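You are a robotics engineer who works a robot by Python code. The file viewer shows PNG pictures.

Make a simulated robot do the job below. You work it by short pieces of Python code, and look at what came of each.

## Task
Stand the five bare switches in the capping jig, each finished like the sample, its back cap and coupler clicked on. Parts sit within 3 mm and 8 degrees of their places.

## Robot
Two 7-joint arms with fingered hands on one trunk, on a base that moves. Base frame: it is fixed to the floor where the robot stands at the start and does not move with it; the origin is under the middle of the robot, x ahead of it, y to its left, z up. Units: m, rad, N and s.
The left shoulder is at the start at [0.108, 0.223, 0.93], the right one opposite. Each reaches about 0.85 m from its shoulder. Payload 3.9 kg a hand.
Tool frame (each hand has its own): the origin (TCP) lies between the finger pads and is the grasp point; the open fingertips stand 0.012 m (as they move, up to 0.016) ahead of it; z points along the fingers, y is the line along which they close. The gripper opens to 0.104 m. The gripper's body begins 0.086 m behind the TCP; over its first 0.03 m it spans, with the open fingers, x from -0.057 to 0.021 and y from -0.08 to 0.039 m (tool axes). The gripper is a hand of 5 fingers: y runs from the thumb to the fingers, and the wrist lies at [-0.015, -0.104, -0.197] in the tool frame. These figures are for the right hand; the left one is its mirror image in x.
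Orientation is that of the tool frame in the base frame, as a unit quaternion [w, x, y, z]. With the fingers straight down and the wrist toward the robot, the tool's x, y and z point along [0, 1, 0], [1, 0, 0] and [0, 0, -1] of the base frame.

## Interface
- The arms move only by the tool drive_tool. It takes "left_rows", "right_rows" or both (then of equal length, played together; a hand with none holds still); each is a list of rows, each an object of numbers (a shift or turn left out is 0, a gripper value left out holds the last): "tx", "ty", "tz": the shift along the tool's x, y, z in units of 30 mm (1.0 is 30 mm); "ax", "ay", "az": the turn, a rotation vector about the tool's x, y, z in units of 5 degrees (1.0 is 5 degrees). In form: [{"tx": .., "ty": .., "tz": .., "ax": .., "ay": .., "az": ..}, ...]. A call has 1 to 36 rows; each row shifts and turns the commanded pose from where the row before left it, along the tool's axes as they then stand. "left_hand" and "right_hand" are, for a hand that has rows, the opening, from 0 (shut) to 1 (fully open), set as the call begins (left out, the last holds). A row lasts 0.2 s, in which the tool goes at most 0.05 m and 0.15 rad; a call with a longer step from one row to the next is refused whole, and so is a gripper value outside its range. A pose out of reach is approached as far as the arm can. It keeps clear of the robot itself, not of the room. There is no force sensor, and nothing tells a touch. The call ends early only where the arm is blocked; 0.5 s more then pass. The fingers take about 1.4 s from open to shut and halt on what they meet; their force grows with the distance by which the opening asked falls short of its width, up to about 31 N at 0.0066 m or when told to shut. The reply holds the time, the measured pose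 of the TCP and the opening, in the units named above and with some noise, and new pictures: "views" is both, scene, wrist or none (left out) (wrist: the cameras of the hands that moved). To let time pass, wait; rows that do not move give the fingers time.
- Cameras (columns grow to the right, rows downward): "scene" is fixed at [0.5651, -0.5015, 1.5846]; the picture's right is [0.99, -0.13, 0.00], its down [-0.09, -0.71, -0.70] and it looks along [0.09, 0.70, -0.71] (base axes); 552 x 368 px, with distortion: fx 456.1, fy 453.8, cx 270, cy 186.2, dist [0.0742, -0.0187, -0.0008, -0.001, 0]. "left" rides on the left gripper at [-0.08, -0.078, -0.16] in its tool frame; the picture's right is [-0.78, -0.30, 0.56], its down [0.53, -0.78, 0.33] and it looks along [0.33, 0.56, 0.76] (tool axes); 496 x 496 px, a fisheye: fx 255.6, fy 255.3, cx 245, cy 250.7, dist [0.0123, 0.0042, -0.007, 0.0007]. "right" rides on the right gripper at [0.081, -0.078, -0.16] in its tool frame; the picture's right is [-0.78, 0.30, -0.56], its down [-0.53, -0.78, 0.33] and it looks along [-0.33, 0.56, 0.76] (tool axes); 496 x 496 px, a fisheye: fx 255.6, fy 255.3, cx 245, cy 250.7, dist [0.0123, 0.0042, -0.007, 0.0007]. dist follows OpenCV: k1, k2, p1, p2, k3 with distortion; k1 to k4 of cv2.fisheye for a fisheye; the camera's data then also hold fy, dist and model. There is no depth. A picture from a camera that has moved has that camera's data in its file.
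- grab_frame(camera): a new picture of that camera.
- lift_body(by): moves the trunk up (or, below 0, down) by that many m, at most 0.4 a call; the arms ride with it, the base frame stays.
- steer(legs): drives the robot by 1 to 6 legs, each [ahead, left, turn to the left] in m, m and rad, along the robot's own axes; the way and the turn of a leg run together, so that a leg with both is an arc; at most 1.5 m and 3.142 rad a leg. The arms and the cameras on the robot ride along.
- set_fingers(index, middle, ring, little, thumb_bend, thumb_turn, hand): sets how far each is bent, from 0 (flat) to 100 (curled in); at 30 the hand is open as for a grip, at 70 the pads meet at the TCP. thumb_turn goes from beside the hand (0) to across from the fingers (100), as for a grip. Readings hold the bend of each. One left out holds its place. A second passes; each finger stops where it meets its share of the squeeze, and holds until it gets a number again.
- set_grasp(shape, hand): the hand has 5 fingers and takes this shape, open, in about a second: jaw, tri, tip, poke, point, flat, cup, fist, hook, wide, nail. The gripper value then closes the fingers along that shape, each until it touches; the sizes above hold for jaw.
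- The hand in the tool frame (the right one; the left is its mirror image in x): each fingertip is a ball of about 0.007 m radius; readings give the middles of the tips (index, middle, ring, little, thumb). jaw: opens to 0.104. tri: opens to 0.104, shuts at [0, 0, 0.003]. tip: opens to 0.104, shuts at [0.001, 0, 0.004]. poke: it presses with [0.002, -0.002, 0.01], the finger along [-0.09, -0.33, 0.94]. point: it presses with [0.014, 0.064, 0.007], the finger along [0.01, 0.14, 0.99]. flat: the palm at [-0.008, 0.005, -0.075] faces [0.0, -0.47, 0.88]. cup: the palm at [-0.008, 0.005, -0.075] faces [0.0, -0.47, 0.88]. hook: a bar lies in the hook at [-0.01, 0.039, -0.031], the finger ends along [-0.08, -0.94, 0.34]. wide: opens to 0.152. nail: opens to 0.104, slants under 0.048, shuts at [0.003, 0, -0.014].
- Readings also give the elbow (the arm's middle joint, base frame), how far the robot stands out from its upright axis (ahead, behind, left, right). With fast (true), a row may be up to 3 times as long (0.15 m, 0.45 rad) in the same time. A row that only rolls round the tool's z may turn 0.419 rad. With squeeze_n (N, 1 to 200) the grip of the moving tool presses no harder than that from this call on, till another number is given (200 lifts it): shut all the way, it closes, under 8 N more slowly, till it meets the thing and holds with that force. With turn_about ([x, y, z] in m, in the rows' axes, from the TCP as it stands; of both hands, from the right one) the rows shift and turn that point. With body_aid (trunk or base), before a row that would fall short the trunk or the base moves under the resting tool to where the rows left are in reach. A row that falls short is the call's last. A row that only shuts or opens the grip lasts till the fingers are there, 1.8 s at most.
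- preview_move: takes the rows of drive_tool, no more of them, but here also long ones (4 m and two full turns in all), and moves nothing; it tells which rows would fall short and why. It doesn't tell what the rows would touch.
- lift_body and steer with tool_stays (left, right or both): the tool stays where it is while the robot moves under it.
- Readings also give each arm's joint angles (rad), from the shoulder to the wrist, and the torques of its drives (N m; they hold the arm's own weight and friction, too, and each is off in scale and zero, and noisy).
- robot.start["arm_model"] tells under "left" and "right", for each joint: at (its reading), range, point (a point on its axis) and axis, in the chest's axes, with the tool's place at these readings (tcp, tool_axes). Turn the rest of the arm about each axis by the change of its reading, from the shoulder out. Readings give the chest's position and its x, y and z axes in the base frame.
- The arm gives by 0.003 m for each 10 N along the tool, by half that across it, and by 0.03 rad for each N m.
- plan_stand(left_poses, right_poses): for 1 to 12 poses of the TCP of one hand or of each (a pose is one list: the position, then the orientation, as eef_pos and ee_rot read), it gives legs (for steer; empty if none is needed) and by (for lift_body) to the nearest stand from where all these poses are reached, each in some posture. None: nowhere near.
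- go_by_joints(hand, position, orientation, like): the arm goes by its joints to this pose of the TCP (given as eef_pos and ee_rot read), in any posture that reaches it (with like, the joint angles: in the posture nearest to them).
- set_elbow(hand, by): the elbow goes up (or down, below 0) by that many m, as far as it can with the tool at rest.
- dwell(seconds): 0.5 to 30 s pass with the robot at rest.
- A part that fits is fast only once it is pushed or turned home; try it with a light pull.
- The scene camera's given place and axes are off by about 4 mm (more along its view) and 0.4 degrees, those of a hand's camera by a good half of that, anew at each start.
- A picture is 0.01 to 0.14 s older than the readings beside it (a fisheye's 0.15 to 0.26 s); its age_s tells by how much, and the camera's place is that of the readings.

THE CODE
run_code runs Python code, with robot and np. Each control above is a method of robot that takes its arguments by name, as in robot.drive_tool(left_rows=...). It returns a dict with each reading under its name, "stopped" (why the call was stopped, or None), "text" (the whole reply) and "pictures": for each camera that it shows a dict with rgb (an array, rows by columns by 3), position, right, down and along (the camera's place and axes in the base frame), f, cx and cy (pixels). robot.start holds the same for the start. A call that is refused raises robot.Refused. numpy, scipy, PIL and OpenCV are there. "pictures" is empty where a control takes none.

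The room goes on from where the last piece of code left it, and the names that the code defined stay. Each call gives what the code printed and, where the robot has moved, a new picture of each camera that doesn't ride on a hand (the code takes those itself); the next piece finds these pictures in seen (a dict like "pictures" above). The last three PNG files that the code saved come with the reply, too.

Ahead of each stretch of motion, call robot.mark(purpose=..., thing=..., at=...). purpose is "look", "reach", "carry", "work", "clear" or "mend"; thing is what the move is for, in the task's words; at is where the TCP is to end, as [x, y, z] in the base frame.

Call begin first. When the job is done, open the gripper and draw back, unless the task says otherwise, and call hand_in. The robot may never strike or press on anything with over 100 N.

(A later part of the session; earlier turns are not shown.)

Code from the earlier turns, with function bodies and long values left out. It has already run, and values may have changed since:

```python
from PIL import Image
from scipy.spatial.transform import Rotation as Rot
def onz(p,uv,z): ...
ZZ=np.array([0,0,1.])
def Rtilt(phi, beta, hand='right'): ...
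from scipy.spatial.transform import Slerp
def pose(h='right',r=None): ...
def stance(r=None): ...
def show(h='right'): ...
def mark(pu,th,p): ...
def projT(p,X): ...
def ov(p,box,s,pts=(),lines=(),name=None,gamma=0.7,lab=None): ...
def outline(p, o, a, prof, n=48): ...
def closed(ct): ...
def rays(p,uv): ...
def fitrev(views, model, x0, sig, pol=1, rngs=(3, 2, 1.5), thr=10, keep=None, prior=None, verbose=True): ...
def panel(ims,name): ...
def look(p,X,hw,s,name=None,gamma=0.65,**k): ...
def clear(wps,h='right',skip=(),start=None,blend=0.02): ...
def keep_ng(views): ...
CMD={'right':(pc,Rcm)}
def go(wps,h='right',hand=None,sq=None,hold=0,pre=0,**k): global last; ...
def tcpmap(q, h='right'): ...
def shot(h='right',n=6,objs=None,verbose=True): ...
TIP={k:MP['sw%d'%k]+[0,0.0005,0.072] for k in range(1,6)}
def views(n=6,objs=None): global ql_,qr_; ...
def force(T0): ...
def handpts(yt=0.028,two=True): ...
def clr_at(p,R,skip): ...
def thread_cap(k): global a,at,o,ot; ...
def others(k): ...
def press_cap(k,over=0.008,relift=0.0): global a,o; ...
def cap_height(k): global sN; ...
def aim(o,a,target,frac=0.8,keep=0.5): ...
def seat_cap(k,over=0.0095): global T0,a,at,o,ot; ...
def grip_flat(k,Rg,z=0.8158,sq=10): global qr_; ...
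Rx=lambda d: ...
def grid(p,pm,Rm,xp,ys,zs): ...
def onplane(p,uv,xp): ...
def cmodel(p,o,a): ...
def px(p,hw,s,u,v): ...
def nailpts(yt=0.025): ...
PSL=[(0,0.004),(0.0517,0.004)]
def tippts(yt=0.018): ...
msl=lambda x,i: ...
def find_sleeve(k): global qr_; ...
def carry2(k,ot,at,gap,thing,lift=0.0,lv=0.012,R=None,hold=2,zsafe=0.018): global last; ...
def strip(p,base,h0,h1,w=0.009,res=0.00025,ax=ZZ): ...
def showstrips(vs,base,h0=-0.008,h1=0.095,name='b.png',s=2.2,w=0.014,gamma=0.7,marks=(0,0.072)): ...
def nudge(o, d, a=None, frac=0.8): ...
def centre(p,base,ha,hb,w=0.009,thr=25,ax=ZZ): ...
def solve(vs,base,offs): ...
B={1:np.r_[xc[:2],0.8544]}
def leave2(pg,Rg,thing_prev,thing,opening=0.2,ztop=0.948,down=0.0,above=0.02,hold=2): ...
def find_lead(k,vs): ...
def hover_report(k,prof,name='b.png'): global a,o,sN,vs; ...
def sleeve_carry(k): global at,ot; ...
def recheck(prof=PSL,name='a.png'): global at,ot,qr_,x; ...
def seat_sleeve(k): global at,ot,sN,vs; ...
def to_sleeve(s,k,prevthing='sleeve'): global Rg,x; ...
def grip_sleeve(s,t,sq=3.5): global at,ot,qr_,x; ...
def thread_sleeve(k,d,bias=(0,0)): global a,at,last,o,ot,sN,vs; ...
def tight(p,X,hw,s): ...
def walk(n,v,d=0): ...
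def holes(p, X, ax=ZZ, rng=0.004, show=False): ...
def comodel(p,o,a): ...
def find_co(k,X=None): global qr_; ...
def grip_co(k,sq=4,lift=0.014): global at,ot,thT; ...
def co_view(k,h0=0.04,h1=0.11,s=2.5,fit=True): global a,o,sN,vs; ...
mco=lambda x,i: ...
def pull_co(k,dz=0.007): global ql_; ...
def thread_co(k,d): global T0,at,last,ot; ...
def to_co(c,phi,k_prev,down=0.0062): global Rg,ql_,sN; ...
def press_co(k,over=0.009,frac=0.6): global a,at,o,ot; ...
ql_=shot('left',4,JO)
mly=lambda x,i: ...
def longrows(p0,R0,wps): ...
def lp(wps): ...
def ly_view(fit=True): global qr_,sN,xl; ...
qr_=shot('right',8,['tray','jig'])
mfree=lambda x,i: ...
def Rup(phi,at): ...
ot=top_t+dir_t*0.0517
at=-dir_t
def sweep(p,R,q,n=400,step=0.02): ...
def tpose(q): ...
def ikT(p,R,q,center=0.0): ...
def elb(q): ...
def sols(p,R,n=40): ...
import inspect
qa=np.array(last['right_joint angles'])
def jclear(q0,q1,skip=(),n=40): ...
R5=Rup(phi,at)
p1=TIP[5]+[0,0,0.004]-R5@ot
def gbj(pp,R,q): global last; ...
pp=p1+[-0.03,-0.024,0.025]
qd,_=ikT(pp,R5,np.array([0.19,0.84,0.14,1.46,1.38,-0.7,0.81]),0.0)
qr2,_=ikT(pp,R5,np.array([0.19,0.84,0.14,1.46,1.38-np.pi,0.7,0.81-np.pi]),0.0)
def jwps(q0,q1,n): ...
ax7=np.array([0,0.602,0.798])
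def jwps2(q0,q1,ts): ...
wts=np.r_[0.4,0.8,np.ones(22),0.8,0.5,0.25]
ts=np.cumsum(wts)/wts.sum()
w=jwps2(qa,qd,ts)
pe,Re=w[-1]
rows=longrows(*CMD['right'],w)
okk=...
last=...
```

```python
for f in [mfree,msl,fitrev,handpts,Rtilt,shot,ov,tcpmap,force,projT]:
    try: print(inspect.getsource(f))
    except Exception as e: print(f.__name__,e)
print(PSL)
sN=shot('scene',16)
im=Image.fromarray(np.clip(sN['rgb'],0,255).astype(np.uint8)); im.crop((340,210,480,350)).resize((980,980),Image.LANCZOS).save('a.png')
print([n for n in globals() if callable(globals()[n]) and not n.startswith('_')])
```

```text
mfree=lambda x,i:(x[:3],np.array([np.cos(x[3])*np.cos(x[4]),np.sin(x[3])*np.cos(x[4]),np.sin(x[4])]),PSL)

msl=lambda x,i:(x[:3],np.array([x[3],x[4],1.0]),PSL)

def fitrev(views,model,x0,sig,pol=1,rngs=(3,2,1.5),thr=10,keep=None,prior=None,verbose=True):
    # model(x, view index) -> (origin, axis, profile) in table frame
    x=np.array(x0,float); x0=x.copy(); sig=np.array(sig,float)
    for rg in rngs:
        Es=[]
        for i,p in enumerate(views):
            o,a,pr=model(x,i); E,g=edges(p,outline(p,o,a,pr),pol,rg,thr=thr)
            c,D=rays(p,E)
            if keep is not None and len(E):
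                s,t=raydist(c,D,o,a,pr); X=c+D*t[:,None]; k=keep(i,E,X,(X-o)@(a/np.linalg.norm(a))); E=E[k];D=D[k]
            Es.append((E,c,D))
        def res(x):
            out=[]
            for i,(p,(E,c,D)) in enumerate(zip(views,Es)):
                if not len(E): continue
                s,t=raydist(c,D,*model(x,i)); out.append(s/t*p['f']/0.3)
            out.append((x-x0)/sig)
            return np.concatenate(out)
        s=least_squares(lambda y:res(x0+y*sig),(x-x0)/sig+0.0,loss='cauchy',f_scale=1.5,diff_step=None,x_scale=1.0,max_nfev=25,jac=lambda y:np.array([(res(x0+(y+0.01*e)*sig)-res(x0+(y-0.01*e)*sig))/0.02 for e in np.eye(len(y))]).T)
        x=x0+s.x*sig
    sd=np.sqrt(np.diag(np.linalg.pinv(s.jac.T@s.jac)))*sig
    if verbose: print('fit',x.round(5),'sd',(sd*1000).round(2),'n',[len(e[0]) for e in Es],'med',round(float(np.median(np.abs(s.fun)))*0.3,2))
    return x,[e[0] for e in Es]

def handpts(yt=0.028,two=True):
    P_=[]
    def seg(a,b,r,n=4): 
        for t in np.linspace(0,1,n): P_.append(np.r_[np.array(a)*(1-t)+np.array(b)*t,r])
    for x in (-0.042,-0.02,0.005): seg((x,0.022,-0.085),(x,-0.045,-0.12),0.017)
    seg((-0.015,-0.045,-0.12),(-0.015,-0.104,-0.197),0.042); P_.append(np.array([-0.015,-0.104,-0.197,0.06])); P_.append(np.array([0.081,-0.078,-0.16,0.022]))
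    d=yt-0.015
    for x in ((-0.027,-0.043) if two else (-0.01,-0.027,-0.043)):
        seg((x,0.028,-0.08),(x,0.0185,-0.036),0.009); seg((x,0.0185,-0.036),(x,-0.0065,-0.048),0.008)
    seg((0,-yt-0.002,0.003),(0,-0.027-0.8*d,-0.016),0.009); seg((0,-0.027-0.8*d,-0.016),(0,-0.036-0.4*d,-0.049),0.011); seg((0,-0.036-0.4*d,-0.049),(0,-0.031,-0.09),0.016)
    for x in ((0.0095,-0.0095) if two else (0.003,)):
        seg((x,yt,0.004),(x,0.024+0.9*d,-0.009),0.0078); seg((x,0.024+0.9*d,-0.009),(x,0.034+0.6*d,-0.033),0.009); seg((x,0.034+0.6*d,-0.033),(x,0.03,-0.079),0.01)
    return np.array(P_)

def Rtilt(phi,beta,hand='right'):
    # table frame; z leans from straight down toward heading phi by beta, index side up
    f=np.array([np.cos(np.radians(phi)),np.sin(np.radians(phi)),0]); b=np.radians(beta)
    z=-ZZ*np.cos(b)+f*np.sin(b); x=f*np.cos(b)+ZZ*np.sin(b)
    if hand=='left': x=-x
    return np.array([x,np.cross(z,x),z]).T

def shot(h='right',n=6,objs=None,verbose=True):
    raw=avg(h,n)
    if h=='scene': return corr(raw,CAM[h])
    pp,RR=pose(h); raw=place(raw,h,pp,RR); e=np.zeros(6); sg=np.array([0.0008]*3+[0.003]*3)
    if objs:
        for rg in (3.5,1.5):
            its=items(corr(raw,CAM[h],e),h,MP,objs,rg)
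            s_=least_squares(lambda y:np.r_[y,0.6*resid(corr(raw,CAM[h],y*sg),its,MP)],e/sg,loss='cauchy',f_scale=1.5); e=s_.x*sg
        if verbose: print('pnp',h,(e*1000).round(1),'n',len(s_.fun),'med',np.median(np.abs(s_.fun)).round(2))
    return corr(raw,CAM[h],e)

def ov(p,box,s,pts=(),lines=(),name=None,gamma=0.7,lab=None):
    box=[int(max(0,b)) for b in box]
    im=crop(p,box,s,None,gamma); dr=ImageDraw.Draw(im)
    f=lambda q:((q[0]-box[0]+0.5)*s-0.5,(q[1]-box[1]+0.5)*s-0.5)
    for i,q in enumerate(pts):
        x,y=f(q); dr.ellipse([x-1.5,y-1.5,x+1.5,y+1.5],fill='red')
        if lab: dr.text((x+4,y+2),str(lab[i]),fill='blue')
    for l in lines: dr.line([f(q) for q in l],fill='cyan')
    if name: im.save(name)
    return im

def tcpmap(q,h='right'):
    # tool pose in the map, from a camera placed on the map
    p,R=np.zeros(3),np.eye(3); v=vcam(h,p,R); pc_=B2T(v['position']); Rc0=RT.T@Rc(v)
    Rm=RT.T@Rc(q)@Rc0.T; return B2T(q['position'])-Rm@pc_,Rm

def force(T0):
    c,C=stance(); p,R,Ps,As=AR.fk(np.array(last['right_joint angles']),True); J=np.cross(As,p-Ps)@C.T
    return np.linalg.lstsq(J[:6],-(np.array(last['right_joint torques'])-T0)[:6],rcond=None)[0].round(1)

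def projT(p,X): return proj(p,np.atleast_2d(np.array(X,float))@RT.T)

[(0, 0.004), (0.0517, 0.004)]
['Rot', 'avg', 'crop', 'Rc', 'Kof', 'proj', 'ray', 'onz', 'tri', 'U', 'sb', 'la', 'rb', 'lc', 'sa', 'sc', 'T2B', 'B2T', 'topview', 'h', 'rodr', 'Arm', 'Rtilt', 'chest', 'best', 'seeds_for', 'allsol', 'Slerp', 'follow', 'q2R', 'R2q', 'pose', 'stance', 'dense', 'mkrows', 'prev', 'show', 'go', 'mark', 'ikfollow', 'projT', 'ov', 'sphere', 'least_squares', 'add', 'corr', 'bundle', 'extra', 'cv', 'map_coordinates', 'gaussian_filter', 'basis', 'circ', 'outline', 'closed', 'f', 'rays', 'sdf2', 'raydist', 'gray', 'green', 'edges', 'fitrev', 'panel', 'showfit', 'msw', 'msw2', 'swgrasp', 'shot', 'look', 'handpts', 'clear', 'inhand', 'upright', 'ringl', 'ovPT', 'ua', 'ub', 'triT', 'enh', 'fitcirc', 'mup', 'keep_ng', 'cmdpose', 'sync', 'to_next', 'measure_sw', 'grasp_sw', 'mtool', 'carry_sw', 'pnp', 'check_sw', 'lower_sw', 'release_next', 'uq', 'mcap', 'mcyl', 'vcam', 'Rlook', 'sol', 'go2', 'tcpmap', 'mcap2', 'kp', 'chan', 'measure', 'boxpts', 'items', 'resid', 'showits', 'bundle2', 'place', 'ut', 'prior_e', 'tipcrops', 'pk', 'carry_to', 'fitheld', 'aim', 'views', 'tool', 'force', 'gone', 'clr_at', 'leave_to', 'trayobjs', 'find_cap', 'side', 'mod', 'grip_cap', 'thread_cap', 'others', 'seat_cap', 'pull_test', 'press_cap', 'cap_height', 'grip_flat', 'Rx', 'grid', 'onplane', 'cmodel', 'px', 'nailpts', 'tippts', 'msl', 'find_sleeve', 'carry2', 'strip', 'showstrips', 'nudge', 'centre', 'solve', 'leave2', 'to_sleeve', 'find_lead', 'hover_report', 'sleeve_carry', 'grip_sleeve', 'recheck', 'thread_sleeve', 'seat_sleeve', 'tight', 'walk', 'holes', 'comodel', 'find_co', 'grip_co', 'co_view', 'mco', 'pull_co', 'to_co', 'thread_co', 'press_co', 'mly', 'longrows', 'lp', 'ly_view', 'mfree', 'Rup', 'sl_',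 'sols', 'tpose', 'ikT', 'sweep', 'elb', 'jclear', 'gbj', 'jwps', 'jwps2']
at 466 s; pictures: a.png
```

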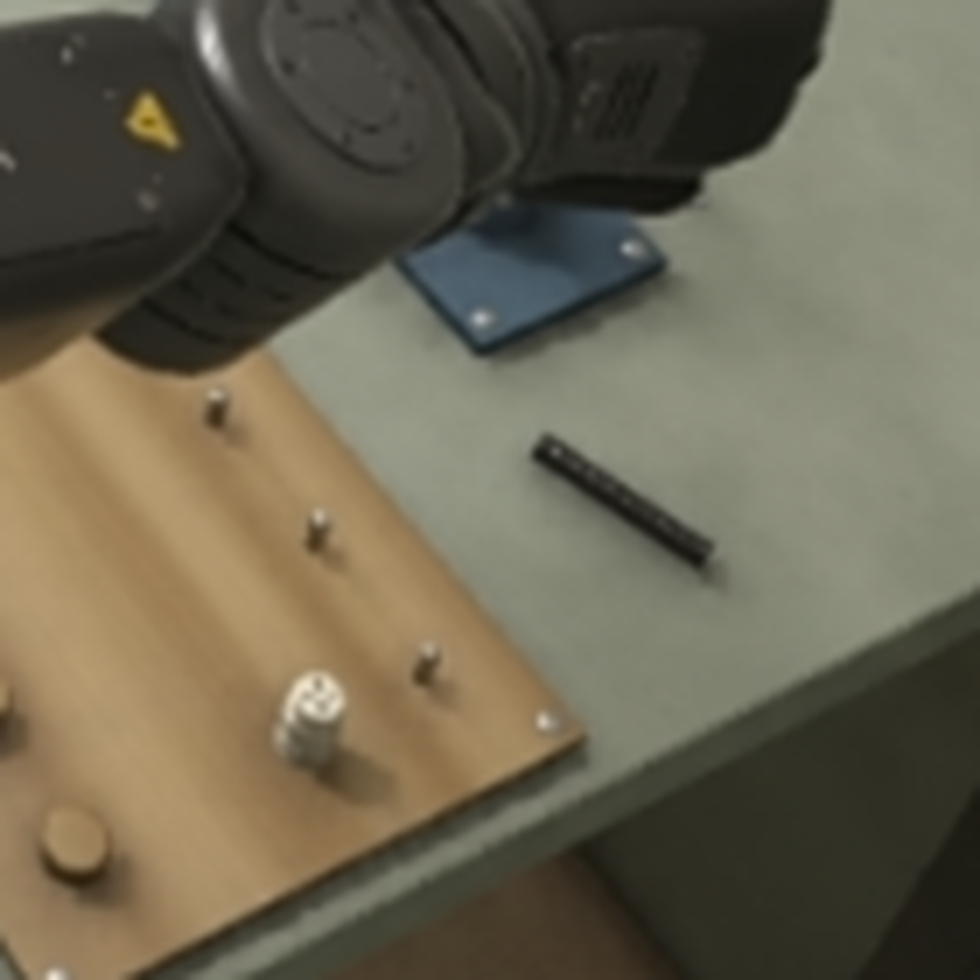

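```python
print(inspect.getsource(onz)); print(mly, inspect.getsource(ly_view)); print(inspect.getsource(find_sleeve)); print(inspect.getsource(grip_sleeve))
def bp(v_,px_,z):
    c_,D=rays(v_,np.array([px_],float)); D=D[0]; return c_+D*(z-c_[2])/D[2]
e1=bp(sN,(340+541/7-0.5,210+448/7-0.5),0.805); e2=bp(sN,(340+708/7-0.5,210+557/7-0.5),0.805); print(e1,e2,np.linalg.norm(e1-e2))
print('table edge',bp(sN,(340+700/7,210+712/7),0.801),bp(sN,(340+960/7,210+603/7),0.801),'tray corner',bp(sN,(340+583/7,210+738/7),0.806),'jig',bp(sN,(340+481/7,210+345/7),0.806),bp(sN,(340+665/7,210+260/7),0.806))
ml=lambda x,i:(np.array([x[0],x[1],0.805]),np.array([np.cos(x[2]),np.sin(x[2]),0]),PSL)
d=e2-e1; xs,Es=fitrev([sN],ml,[e1[0],e1[1],np.arctan2(d[1],d[0])],[0.002,0.002,0.05],pol=1,thr=8)
print(xs,np.degrees(xs[2]))
ov(sN,(400,255,460,305),14,pts=Es[0],lines=[closed(outline(sN,*ml(xs,0)))],name='a.png')
```

```text
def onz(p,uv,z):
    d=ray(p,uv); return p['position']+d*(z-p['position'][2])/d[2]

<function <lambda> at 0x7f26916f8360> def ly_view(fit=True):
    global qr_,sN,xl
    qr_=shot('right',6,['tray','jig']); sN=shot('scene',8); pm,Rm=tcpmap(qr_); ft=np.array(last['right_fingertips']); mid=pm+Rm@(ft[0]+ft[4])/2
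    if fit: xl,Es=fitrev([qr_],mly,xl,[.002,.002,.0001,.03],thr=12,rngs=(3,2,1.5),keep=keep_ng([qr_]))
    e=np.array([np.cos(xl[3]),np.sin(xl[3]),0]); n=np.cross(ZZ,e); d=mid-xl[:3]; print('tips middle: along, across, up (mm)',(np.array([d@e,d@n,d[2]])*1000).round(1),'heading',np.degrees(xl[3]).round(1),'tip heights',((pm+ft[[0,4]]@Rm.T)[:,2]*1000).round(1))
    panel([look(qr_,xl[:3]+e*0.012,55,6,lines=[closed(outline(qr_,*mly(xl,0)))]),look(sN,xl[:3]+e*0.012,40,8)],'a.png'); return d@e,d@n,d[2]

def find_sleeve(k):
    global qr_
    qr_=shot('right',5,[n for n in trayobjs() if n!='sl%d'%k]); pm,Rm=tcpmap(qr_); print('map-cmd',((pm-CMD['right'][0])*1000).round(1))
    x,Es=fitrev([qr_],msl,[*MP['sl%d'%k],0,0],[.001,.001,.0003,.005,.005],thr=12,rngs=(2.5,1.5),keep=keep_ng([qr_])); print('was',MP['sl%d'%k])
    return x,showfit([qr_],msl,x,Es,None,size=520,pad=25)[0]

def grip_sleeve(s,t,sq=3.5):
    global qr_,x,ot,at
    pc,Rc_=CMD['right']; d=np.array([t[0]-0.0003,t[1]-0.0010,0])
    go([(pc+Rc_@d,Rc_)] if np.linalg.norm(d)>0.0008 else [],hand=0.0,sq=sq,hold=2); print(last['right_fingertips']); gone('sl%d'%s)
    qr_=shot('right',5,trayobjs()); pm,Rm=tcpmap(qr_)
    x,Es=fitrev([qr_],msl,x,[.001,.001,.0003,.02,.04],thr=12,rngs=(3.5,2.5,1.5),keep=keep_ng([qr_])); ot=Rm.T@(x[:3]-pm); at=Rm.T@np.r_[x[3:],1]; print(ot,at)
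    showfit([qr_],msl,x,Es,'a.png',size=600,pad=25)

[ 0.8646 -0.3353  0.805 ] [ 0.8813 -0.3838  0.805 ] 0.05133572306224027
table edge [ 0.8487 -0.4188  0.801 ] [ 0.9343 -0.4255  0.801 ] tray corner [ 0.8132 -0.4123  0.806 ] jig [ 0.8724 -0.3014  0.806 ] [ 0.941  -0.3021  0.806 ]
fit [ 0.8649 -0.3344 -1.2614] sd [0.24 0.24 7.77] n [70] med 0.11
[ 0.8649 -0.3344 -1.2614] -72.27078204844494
at 466 s; pictures: a.png
```

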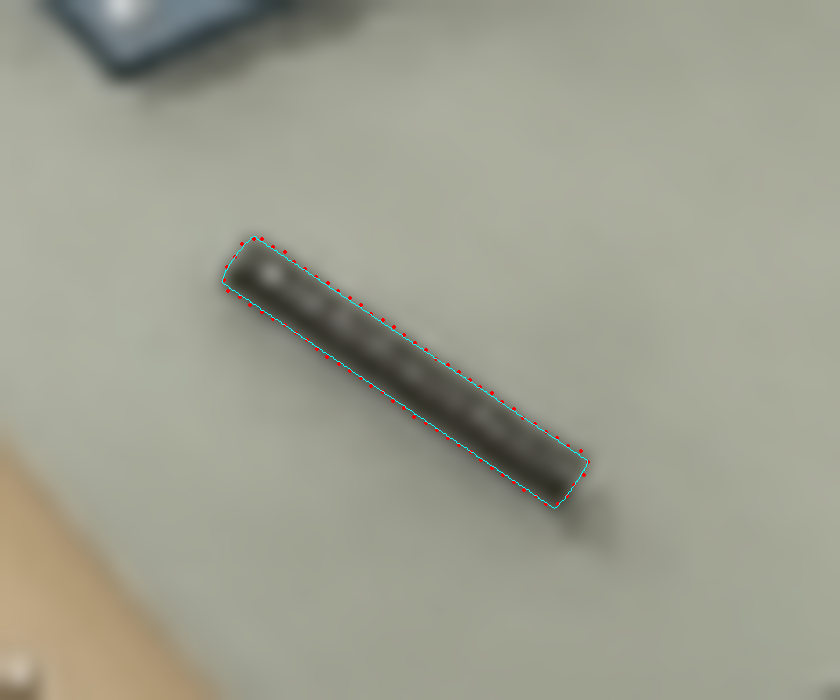

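```python
def Rdown(psi):
    z=np.array([np.cos(np.radians(psi)),np.sin(np.radians(psi)),0]); x=-ZZ; return np.array([x,np.cross(z,x),z]).T
e=np.array([np.cos(xs[2]),np.sin(xs[2]),0]); mouth=np.array([xs[0],xs[1],0.805]); Rg=Rtilt(np.degrees(xs[2])+180,0)
pg=mouth+e*0.034+[0,0,0.007]; print(pg)
HP=np.r_[handpts(0.011),[[0.034,0,0.007,0.004],[0.02,0,0.007,0.004]]]
c,C=stance(); q=np.array(last['right_joint angles'])
print('grip clr',clr_at(pg,Rg,()))
for s_ in sols(pg,Rg,30)[:4]: print('  grip',s_[0].round(2),round(s_[1],2),s_[2].round(2))
otn=np.array([0.034,0,0.007])
for psi in (-30,-15,0,15,30):
    R=Rdown(psi); ph=TIP[5]+[0,0,0.004]-R@otn
    print(psi,'cam',(ph+R@[0.081,-0.078,-0.16]).round(3),'hover',clr_at(ph,R,('w5',)),'-35',clr_at(ph-[0,0,0.039],R,('w5',)))
    for s_ in sols(ph,R,30)[:4]: print('     ',s_[0].round(2),round(s_[1],2),s_[2].round(2))
```

```text
[ 0.8752 -0.3668  0.812 ]
grip clr {'table': 0, 'pin5': 51, 'pin4': 64, 'ring5': 66, 'sw5': 70}
  grip [ 1.17  0.96 -1.65  0.63 -0.75  0.7   2.08] 0.59 [ 0.53 -0.3   1.13]
  grip [ 0.77  0.79 -0.33  0.63 -1.84  1.01  2.2 ] 0.59 [ 0.52 -0.27  1.06]
  grip [ 0.75  0.68  0.04  0.63 -2.16  1.11  2.15] 0.59 [ 0.53 -0.25  1.04]
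  grip [1.27 0.38 1.92 0.63 2.26 1.15 1.51] 0.59 [ 0.62 -0.18  1.12]
-30 cam [ 0.723 -0.239  0.883] hover {'w4': 16, 'peg2': 57, 'table': 61, 'w3': 62, 'pin2': 66} -35 {'w4': 6, 'table': 22, 'peg2': 27, 'sw5': 29, 'peg3': 43}
      [ 0.07  0.69 -0.02  1.64 -1.92  0.11  1.04] 0.88 [ 0.38 -0.25  0.97]
      [ 1.04  1.24 -1.66  1.64 -1.2  -0.68  1.06] 0.88 [ 0.45 -0.35  1.15]
      [ 0.07  0.77 -0.1   1.64  0.55 -0.04 -1.36] 0.88 [ 0.38 -0.27  0.98]
      [ 0.41  1.16 -0.84  1.64 -1.3  -0.44  0.91] 0.88 [ 0.41 -0.34  1.09]
-15 cam [ 0.726 -0.287  0.883] hover {'w4': 25, 'peg3': 59, 'table': 61, 'pin3': 65, 'peg4': 68} -35 {'w4': 19, 'table': 22, 'peg3': 29, 'sw5': 29, 'pin3': 42}
      [ 0.43  1.2  -0.84  1.48  0.83  0.43 -1.19] 1.03 [ 0.41 -0.34  1.1 ]
      [ 0.16  1.01 -0.33  1.48  0.02  0.33 -0.6 ] 1.03 [ 0.39 -0.32  1.04]
      [ 0.98  1.27 -1.58  1.48  1.22  0.61 -1.41] 0.98 [ 0.44 -0.35  1.15]
      [ 1.    1.27 -1.61  1.48 -1.91 -0.61  1.73] 0.95 [ 0.44 -0.35  1.15]
0 cam [ 0.74  -0.333  0.883] hover {'w4': 33, 'co5': 44, 'pin4': 55, 'table': 61, 'pin5': 67} -35 {'co5': 19, 'table': 22, 'w4': 28, 'pin4': 28, 'sw5': 29}
      [ 0.39  1.1  -0.6   1.23 -0.03  0.74 -0.45] 1.2 [ 0.42 -0.33  1.08]
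      [ 0.69  1.2  -1.12  1.23  0.39  0.77 -0.7 ] 1.2 [ 0.43 -0.34  1.12]
      [ 0.25  0.92 -0.2   1.23 -0.51  0.79 -0.17] 1.2 [ 0.41 -0.3   1.03]
      [ 0.26  0.63  0.24  1.23 -1.11  1.03  0.11] 0.98 [ 0.43 -0.24  0.97]
15 cam [ 0.766 -0.374  0.883] hover {'co5': 33, 'w4': 38, 'pin5': 44, 'pin4': 55, 'table': 61} -35 {'co5': -4, 'pin5': 9, 'table': 22, 'pin4': 28, 'sw5': 29}
      [ 1.06  1.09 -1.62  0.85  0.38  1.23 -0.58] 0.78 [ 0.49 -0.32  1.13]
      [ 0.51  0.83 -0.2   0.85 -0.71  1.3  -0.14] 0.71 [ 0.47 -0.28  1.03]
      [ 0.54  0.58  0.37  0.85 -1.31  1.53  0.01] 0.48 [ 0.49 -0.23  1.  ]
      [ 1.26  1.06 -2.01  0.85 -2.51 -1.28  2.47] 0.35 [ 0.51 -0.32  1.15]
30 cam [ 0.801 -0.406  0.883] hover {'w4': 43, 'pin5': 48, 'co5': 53, 'table': 61, 'sw5': 68} -35 {'pin5': 16, 'table': 22, 'sw5': 29, 'co5': 32, 'w4': 39}
at 466 s; pictures: none, as the robot has not moved
```

```python
HP=handpts(0.03)
wps=[(np.array([0.872,-0.35,0.93]),Rtilt(90,20)),(pg+[0,0,0.06],Rg),(pg+[0,0,0.022],Rg)]
print(clear(wps)); print(lp(wps+[(pg,Rg)]))
t_=lp(wps+[(pg,Rg),(pg+[0,0,0.05],Rg),(np.array([0.86,-0.33,0.99]),Rtilt(60,0)@Rot.from_rotvec([0,-0.0,0]).as_matrix())]); print(t_)
cl=clear(wps)
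if min(cl.values())>15 and lp(wps+[(pg,Rg)]).startswith('every'):
    mark('mend','sleeve',pg)
    last=robot.set_grasp(shape='tri',hand='right'); print(last['right_fingertips'])
    go(wps,hand=0.2,sq=5,hold=2); print(last['right_joint angles'],last['right_fingertips'])
    qr_=shot('right',6,['tray','jig']); sN=shot('scene',8)
    panel([look(qr_,mouth+e*0.026,60,6,lines=[closed(outline(qr_,*ml(xs,0)))]),look(sN,mouth+e*0.026,45,8)],'a.png')
```

```text
{'table': 22, 'pin5': 46, 'w5': 51, 'pin4': 62, 'ring5': 66}
every row is in reach
right hand would fall short: row 6 (row 6: joint 3, 7 at its end (1 is at the shoulder); short by 0.079 m and 0.489 rad; another posture of the arm reaches the last pose; with body_aid the robot looks for a place from which the rows are in reach)
[[0.0086, 0.0578, 0.003], [-0.0092, 0.0552, 0.0035], [-0.0255, -0.007, -0.0577], [-0.037, -0.0064, -0.065], [0.0, -0.057, 0.0019]]
right t 470.3 stopped None p [ 0.8747 -0.3665  0.8346] w 0.0188 q [1.386, 0.998, -2.053, 0.738, -0.471, 0.628, 2.039]
   rows 16 err mm [-0.5  0.3  0.6] deg [-0.08 -0.08  0.08]
[1.386, 0.998, -2.053, 0.738, -0.471, 0.628, 2.039] [[0.009, 0.0171, 0.0035], [-0.0087, 0.0161, 0.0032], [-0.0254, -0.006, -0.0551], [-0.0363, -0.0077, -0.0626], [0.0001, -0.0187, 0.004]]
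pnp right [-0.4 -1.4  0.7 -0.1 -1.9  0.8] n 150 med 0.1
at 470 s; pictures: scene, a.png
```

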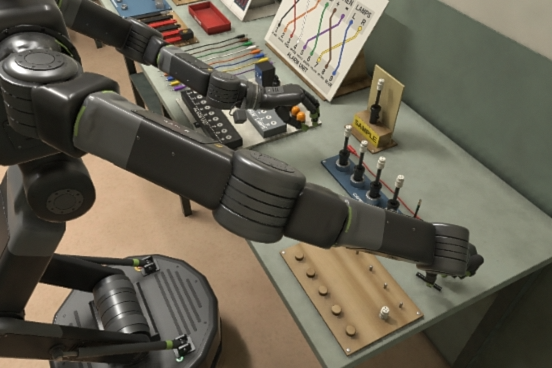

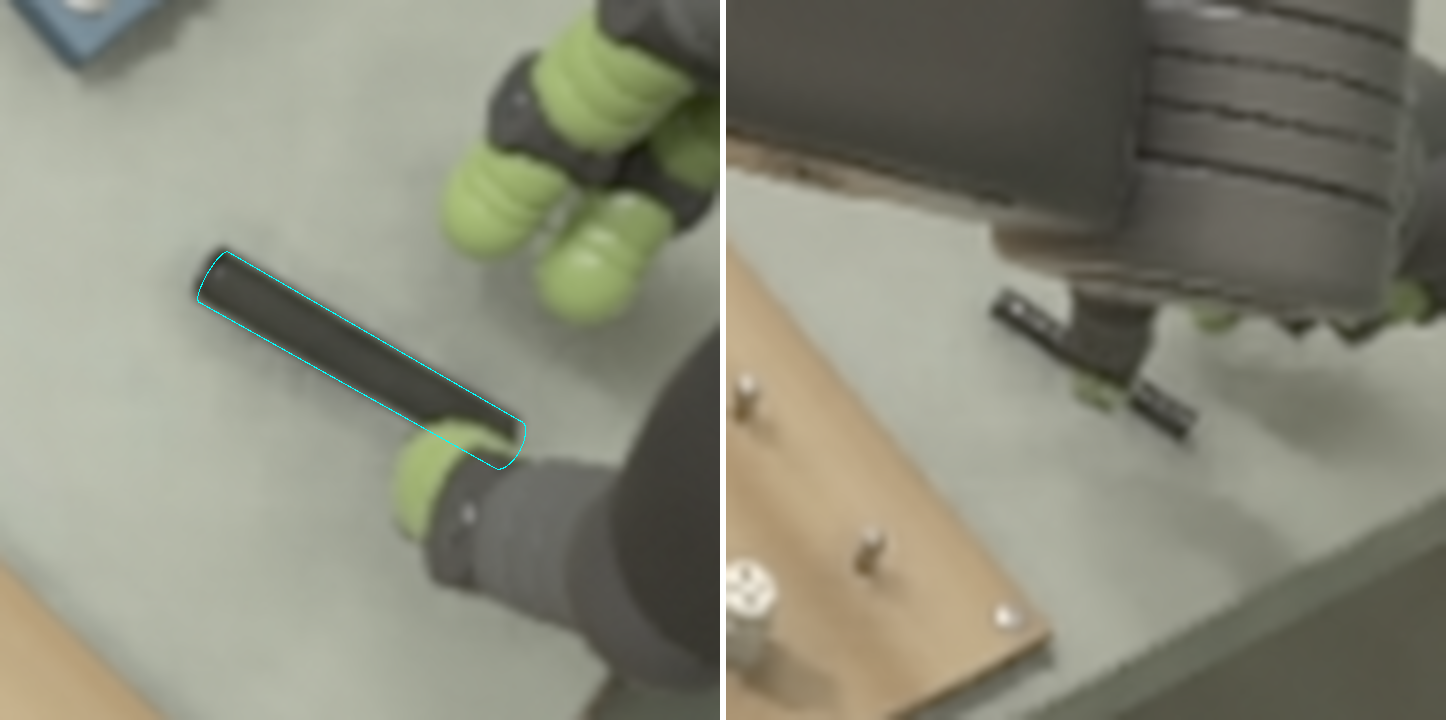

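```python
x2,Es=fitrev([qr_],ml,xs,[0.002,0.002,0.05],pol=1,thr=12,keep=keep_ng([qr_])); pm,Rm=tcpmap(qr_)
e=np.array([np.cos(x2[2]),np.sin(x2[2]),0]); mouth=np.array([x2[0],x2[1],0.805])
print(np.degrees(x2[2]),'map-cmd',(pm-CMD['right'][0])*1000,'mouth in tool',Rm.T@(mouth-pm),Rm.T@e, Rm[:,2])
ft=np.array(last['right_fingertips']); print('tips z',(pm+ft@Rm.T)[:,2])
HP=np.r_[handpts(0.011),[[0.034,0,0.007,0.004],[0.02,0,0.007,0.004]]]
psi=-8; R5=Rdown(psi); ph=TIP[5]+[0,0,0.005]-R5@otn
Rmid=Slerp([0,1],Rot.from_matrix([Rg,R5]))([0.15,0.6,0.95]).as_matrix()
W5=[(pg+[0,0,0.025],Rg),(pg+[0,0.005,0.08],Rmid[0]),(np.array([0.885,-0.32,0.965]),Rmid[1]),(ph+[-0.003,-0.01,0.014],Rmid[2]),(ph,R5)]
print(clear(W5,start=(pg+[0,0,0.02],Rg),skip=('w5',)),clear(W5[:-1],start=(pg+[0,0,0.02],Rg)))
print(lp([(pg,Rg)]+W5+[(ph-[0,0,0.04],R5)]))
for ang in (-0.8,0.8):
    for axx in np.eye(3): print(ang,axx,lp([(pg,Rg)]+W5+[(ph,R5@Rot.from_rotvec(axx*ang*0.4).as_matrix())])[:120])
```

```text
fit [ 0.8648 -0.3333 -1.2572] sd [0.06 0.1  2.15] n [119] med 0.09
-72.03396942389868 map-cmd [0.2856 1.6938 0.1397] mouth in tool [ 0.0336 -0.0005  0.0291] [-1.      0.0027 -0.0001] [ 0.0001  0.0001 -1.    ]
tips z [0.8306 0.8309 0.8892 0.8967 0.8301]
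{'table': 20, 'w4': 30, 'pin5': 58, 'co5': 62, 'pin4': 64} {'w5': 15, 'table': 20, 'w4': 47, 'pin5': 58, 'ring5': 66}
every row is in reach
-0.8 [1. 0. 0.] every row is in reach
-0.8 [0. 1. 0.] every row is in reach
-0.8 [0. 0. 1.] every row is in reach
0.8 [1. 0. 0.] every row is in reach
0.8 [0. 1. 0.] every row is in reach
0.8 [0. 0. 1.] every row is in reach
at 470 s; pictures: scene
```

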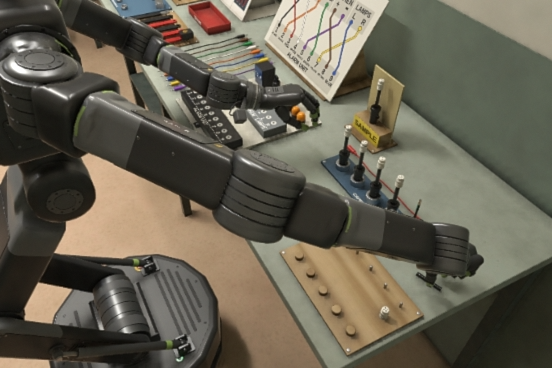

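```python
pc,Rc_=CMD['right']; T0=np.array(last['right_joint torques'])
p=pc+Rc_@[0,-0.0003,0]-[0,0,0.0222]; mark('mend','sleeve',p)
go([(p,Rc_)],v=0.008,vend=0.002,hold=2); print(force(T0),last['right_fingertips'])
qr_=shot('right',6,['tray','jig']); pm,Rm=tcpmap(qr_); ft=np.array(last['right_fingertips']); print('tips z',(pm+ft@Rm.T)[:,2],'mouth in tool',Rm.T@(mouth-pm))
sN=shot('scene',8)
panel([look(qr_,mouth+e*0.026,50,7,lines=[closed(outline(qr_,*ml(x2,0)))]),look(sN,mouth+e*0.026,40,9)],'a.png')
```

```text
right t 472.0 stopped None p [ 0.8755 -0.366   0.812 ] w 0.0214 q [1.3, 0.951, -2.0, 0.644, -0.419, 0.648, 1.977]
   rows 8 err mm [0.6 0.9 0.2] deg [ 0.41  0.07 -0.07]
[ 1.8 -0.1  1.3] [[0.009, 0.0171, 0.0035], [-0.0087, 0.0161, 0.0032], [-0.0254, -0.006, -0.0551], [-0.0363, -0.0077, -0.0626], [0.0001, -0.0191, 0.003]]
pnp right [ 0.3 -1.1 -0.1 -1.3 -1.2 -3.5] n 138 med 0.18
tips z [0.8091 0.8093 0.8675 0.8749 0.8096] mouth in tool [ 0.034  -0.0008  0.0077]
at 472 s; pictures: scene, a.png
```

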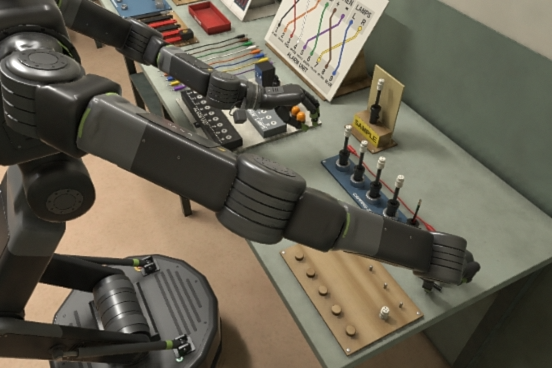

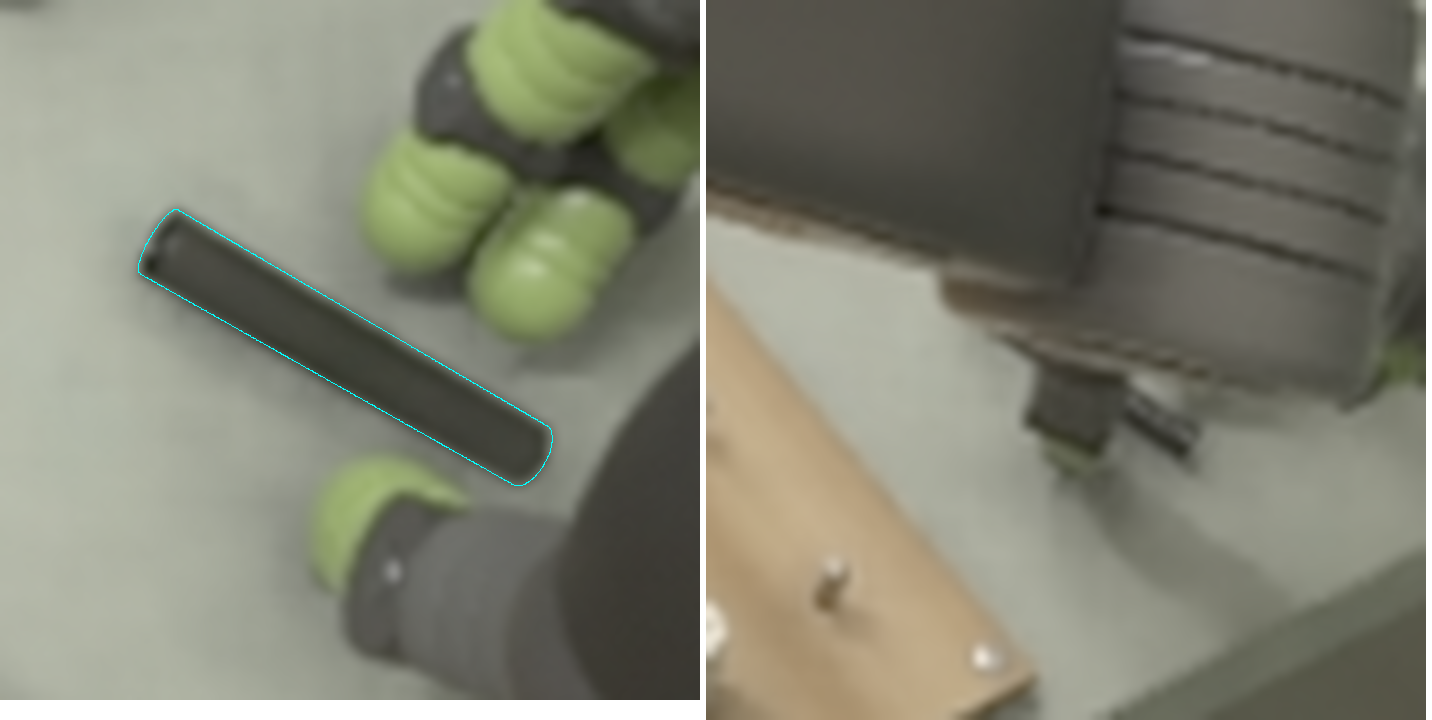

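```python
pc,Rc_=CMD['right']; p=pc-[0,0,0.001]
go([(p,Rc_)],hand=0.0,sq=4,hold=4); print(force(T0),last['right_fingertips'])
qr_=shot('right',6,['tray','jig']); pm,Rm=tcpmap(qr_); ft=np.array(last['right_fingertips']); print('tips z',(pm+ft@Rm.T)[:,2])
x3,Es=fitrev([qr_],ml,x2,[0.002,0.002,0.05],pol=1,thr=12,keep=keep_ng([qr_])); mouth=np.array([x3[0],x3[1],0.805]); e=np.array([np.cos(x3[2]),np.sin(x3[2]),0])
print('mouth in tool',Rm.T@(mouth-pm),Rm.T@e)
panel([look(qr_,mouth+e*0.026,50,8,lines=[closed(outline(qr_,*ml(x3,0)))])],'a.png')
```

```text
right t 473.5 stopped None p [ 0.876  -0.3664  0.8124] w 0.0 q [1.297, 0.946, -1.995, 0.63, -0.415, 0.654, 1.972]
   rows 5 err mm [1.1 0.5 1.6] deg [ 0.08  0.08 -0.07]
[-0.4  0.5  6.6] [[0.0086, 0.0062, 0.0044], [-0.0086, 0.0063, 0.0047], [-0.0245, -0.0071, -0.0578], [-0.0364, -0.0077, -0.0644], [0.0001, -0.0113, 0.0035]]
pnp right [ 1.  -0.1 -1.  -1.9 -0.8 -0.4] n 138 med 0.2
tips z [0.8091 0.8088 0.8713 0.8779 0.8101]
fit [ 0.8635 -0.3337 -1.3019] sd [0.07 0.08 4.59] n [77] med 0.12
mouth in tool [ 0.0353 -0.0014  0.0086] [-0.9992 -0.0389 -0.0015]
at 473 s; pictures: scene, a.png
```

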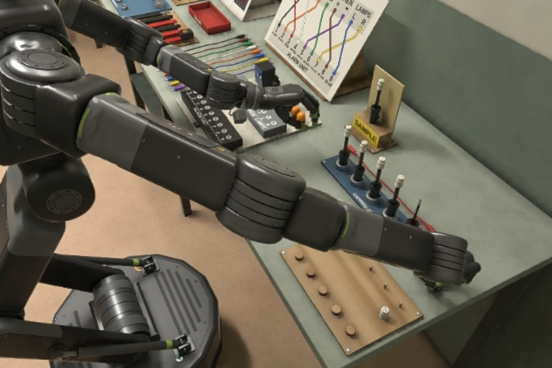

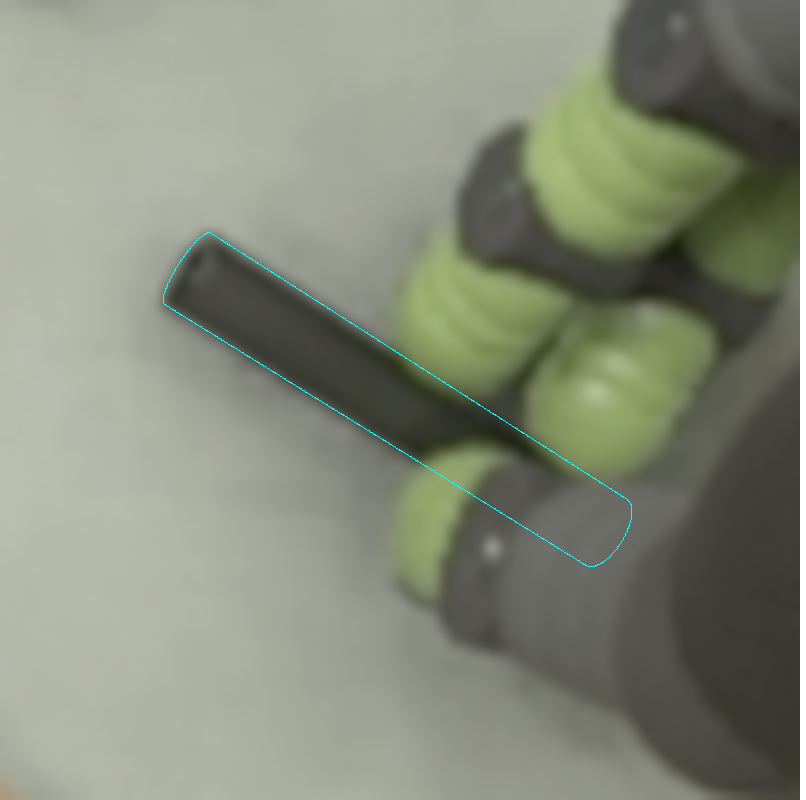

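```python
def inh(name=None,x0=None):
    global qr_,xh
    qr_=shot('right',5,['tray','jig'],verbose=False); pm,Rm=tcpmap(qr_)
    mod_=lambda x,i:(pm+Rm@x[:3],Rm@np.array([-1,x[3],x[4]]),PSL)
    xh,Es=fitrev([qr_],mod_,xh if x0 is None else x0,[.0005,.0001,.003,.001,.05],thr=12,rngs=(2.5,1.5),keep=keep_ng([qr_]))
    return look(qr_,pm+Rm@[0.01,0,0.007],45,8,lines=[closed(outline(qr_,*mod_(xh,0)))])
xh=np.array([0.0353,-0.0014,0.0086,-0.039,0.0])
pc,Rc_=CMD['right']; mark('mend','sleeve',pc+[0,0,0.012])
go([(pc+[0,0,0.012],Rc_)],v=0.005,hold=2); print(last['t'],last['right_fingertips']); i1=inh()
go([],hold=5); print(last['t'],last['right_fingertips']); i2=inh()
panel([i1,i2],'a.png')
```

```text
right t 474.8 stopped None p [ 0.8747 -0.366   0.8215] w 0.0 q [1.339, 0.976, -2.021, 0.689, -0.445, 0.639, 2.007]
   rows 6 err mm [-0.3  0.9 -1.3] deg [ 0.16 -0.   -0.07]
474.8 [[0.0086, 0.0023, 0.0043], [-0.0096, 0.0031, 0.0042], [-0.025, -0.0062, -0.0632], [-0.0366, -0.0061, -0.0679], [-0.0005, -0.0064, 0.0024]]
fit [ 0.0349 -0.0014  0.0162 -0.039  -0.0081] sd [ 0.17  0.1   0.49  1.   19.19] n [12] med 0.05
right t 475.9 stopped None p [ 0.8751 -0.3673  0.822 ] w 0.0 q [1.337, 0.972, -2.019, 0.682, -0.443, 0.644, 2.005]
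   rows 5 err mm [ 0.1 -0.4 -0.8] deg [ 0.16 -0.   -0.07]
475.9 [[0.0086, 0.0023, 0.0043], [-0.0096, 0.0031, 0.0042], [-0.025, -0.0062, -0.0632], [-0.0366, -0.0061, -0.0679], [-0.0005, -0.0064, 0.0024]]
fit [ 0.0352 -0.0014  0.0174 -0.0391  0.0215] sd [0.11 0.1  0.27 0.99 7.51] n [86] med 0.07
at 476 s; pictures: scene, a.png
```

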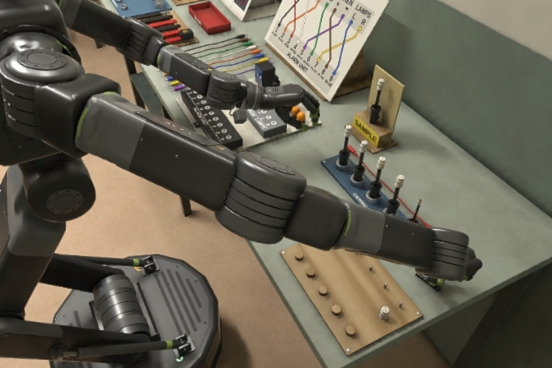

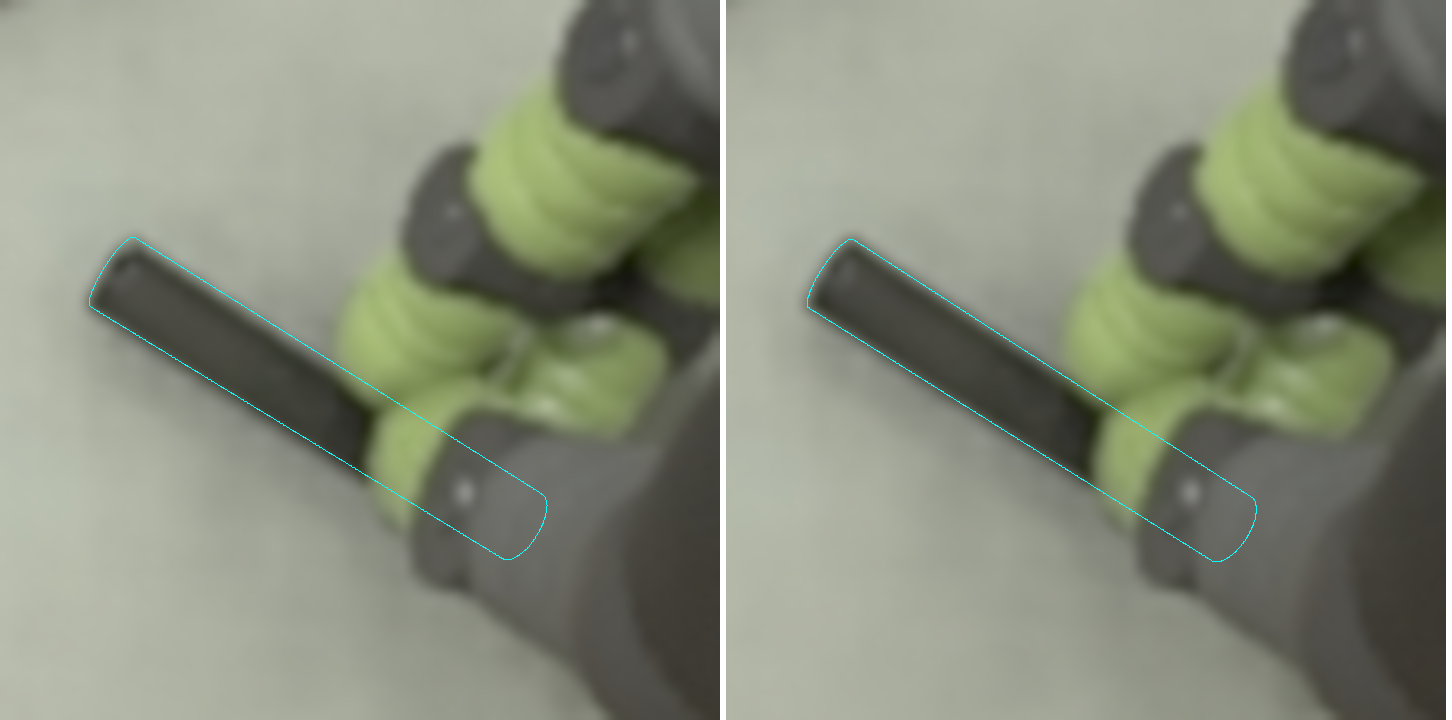

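```python
x3,Es=fitrev([qr_],ml,x3,[0.002,0.002,0.05],pol=1,thr=12,keep=keep_ng([qr_])); mouth=np.array([x3[0],x3[1],0.805]); e=np.array([np.cos(x3[2]),np.sin(x3[2]),0])
pm,Rm=tcpmap(qr_); pc,Rc_=CMD['right']; dmap=pm-pose()[0]; print(dmap*1000,np.degrees(x3[2]))
Rg=Rtilt(np.degrees(x3[2])+180,0)
pg=mouth+e*0.029-Rg@[0.003,-0.001,0]-dmap*[1,1,0]; pg[2]=0.828
mark('mend','sleeve',np.r_[pg[:2],0.794])
go([(pg,Rg)],v=0.01,hand=0.3)
last=robot.set_grasp(shape='nail',hand='right'); print(last['right_fingertips'])
go([],hand=0.18,hold=3); print(last['right_fingertips'])
pg[2]=0.806
go([(pg,Rg)],v=0.008,hold=2); print(last['right_fingertips'])
def lyv(size=50,s=8):
    global qr_,x3,mouth,e,pm,Rm,ft
    qr_=shot('right',6,['tray','jig']); pm,Rm=tcpmap(qr_); ft=np.array(last['right_fingertips'])
    x3,Es=fitrev([qr_],ml,x3,[0.002,0.002,0.05],pol=1,thr=12,keep=keep_ng([qr_])); mouth=np.array([x3[0],x3[1],0.805]); e=np.array([np.cos(x3[2]),np.sin(x3[2]),0])
    mid=pm+Rm@(ft[0]+ft[4])/2; d=mid-mouth; print('tips middle along, across(tool y), up',(np.array([d@e,d@np.cross(ZZ,e),d[2]])*1000).round(1),'tips z',(pm+ft[[0,4]]@Rm.T)[:,2],'axis in tool',Rm.T@e)
    return look(qr_,mouth+e*0.026,size,s,lines=[closed(outline(qr_,*ml(x3,0)))])
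panel([lyv()],'a.png')
```

```text
fit [ 0.8639 -0.333  -1.3104] sd [0.06 0.09 3.61] n [86] med 0.08
[0.8264 1.1987 0.6405] -75.07917924940068
right t 476.6 stopped None p [ 0.873  -0.3646  0.8264] w 0.0185 q [1.384, 1.007, -2.068, 0.773, -0.482, 0.578, 2.094]
   rows 1 err mm [ 0.7  0.2 -1.6] deg [ 0.16 -0.01  0.23]
[[0.001, 0.0535, 0.0039], [-0.0081, -0.0033, -0.0455], [-0.0247, -0.0068, -0.0555], [-0.0371, -0.0081, -0.0616], [-0.0003, -0.0578, 0.0023]]
right t 480.3 stopped None p [ 0.8732 -0.3645  0.826 ] w 0.0186 q [1.384, 1.007, -2.068, 0.773, -0.482, 0.578, 2.093]
   rows 3 err mm [ 0.9  0.3 -2. ] deg [ 0.16 -0.01  0.23]
[[0.0026, 0.0171, -0.0129], [-0.0092, -0.0035, -0.0467], [-0.0251, -0.0074, -0.0557], [-0.0371, -0.0081, -0.0616], [0.0024, -0.0176, -0.0145]]
right t 481.7 stopped None p [ 0.8733 -0.3635  0.8041] w 0.0182 q [1.299, 0.967, -2.014, 0.695, -0.431, 0.585, 2.028]
   rows 6 err mm [ 1.   1.4 -1.9] deg [ 0.16 -0.01  0.23]
[[0.0026, 0.0171, -0.0129], [-0.0092, -0.0035, -0.0467], [-0.0251, -0.0074, -0.0557], [-0.0371, -0.0081, -0.0616], [0.0024, -0.0176, -0.0145]]
pnp right [ 1.1 -0.3 -0.9 -1.6 -1.7 -1.4] n 133 med 0.21
fit [ 0.8639 -0.3328 -1.3077] sd [0.05 0.07 1.82] n [135] med 0.09
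tips middle along, across(tool y), up [29.9  0.5 14. ] tips z [0.8182 0.8199] axis in tool [-1.     -0.002  -0.0027]
at 482 s; pictures: scene, a.png
```

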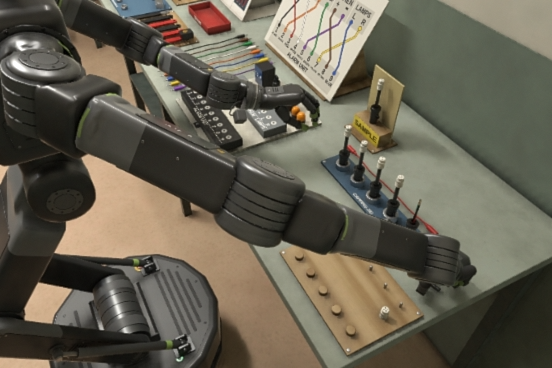

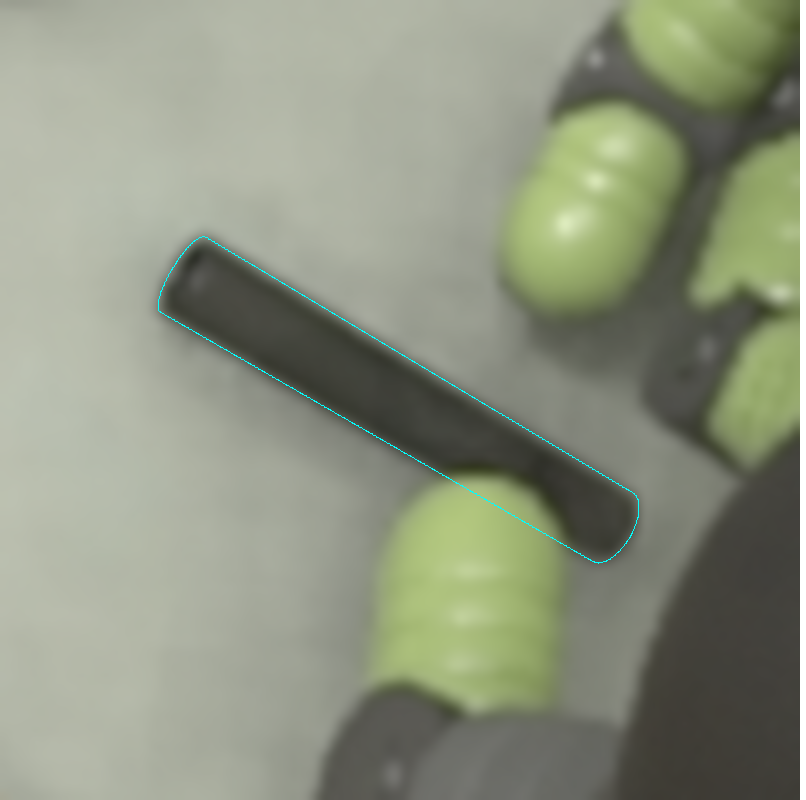

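```python
pc,Rc_=CMD['right']; T0=np.array(last['right_joint torques'])
p=pc-[0,0,0.0135]
go([(p,Rc_)],v=0.005,vend=0.002,hold=2); print(force(T0),last['right_fingertips'])
panel([lyv()],'a.png')
```

```text
right t 483.1 stopped None p [ 0.8738 -0.3638  0.793 ] w 0.019 q [1.251, 0.939, -1.979, 0.639, -0.401, 0.595, 1.991]
   rows 7 err mm [1.5 1.1 0.5] deg [ 0.24 -0.09  0.23]
[0.2 0.9 4.1] [[0.0028, 0.0161, -0.0138], [-0.0092, -0.0035, -0.0467], [-0.0251, -0.0074, -0.0557], [-0.0371, -0.0081, -0.0616], [0.0023, -0.0173, -0.0156]]
pnp right [ 0.5 -0.7 -0.9 -2.1 -1.7 -0.7] n 128 med 0.29
fit [ 0.8639 -0.3327 -1.3086] sd [0.05 0.08 1.66] n [149] med 0.12
tips middle along, across(tool y), up [29.7  0.6  3.7] tips z [0.8078 0.8096] axis in tool [-1.     -0.0022 -0.0039]
at 483 s; pictures: scene, a.png
```

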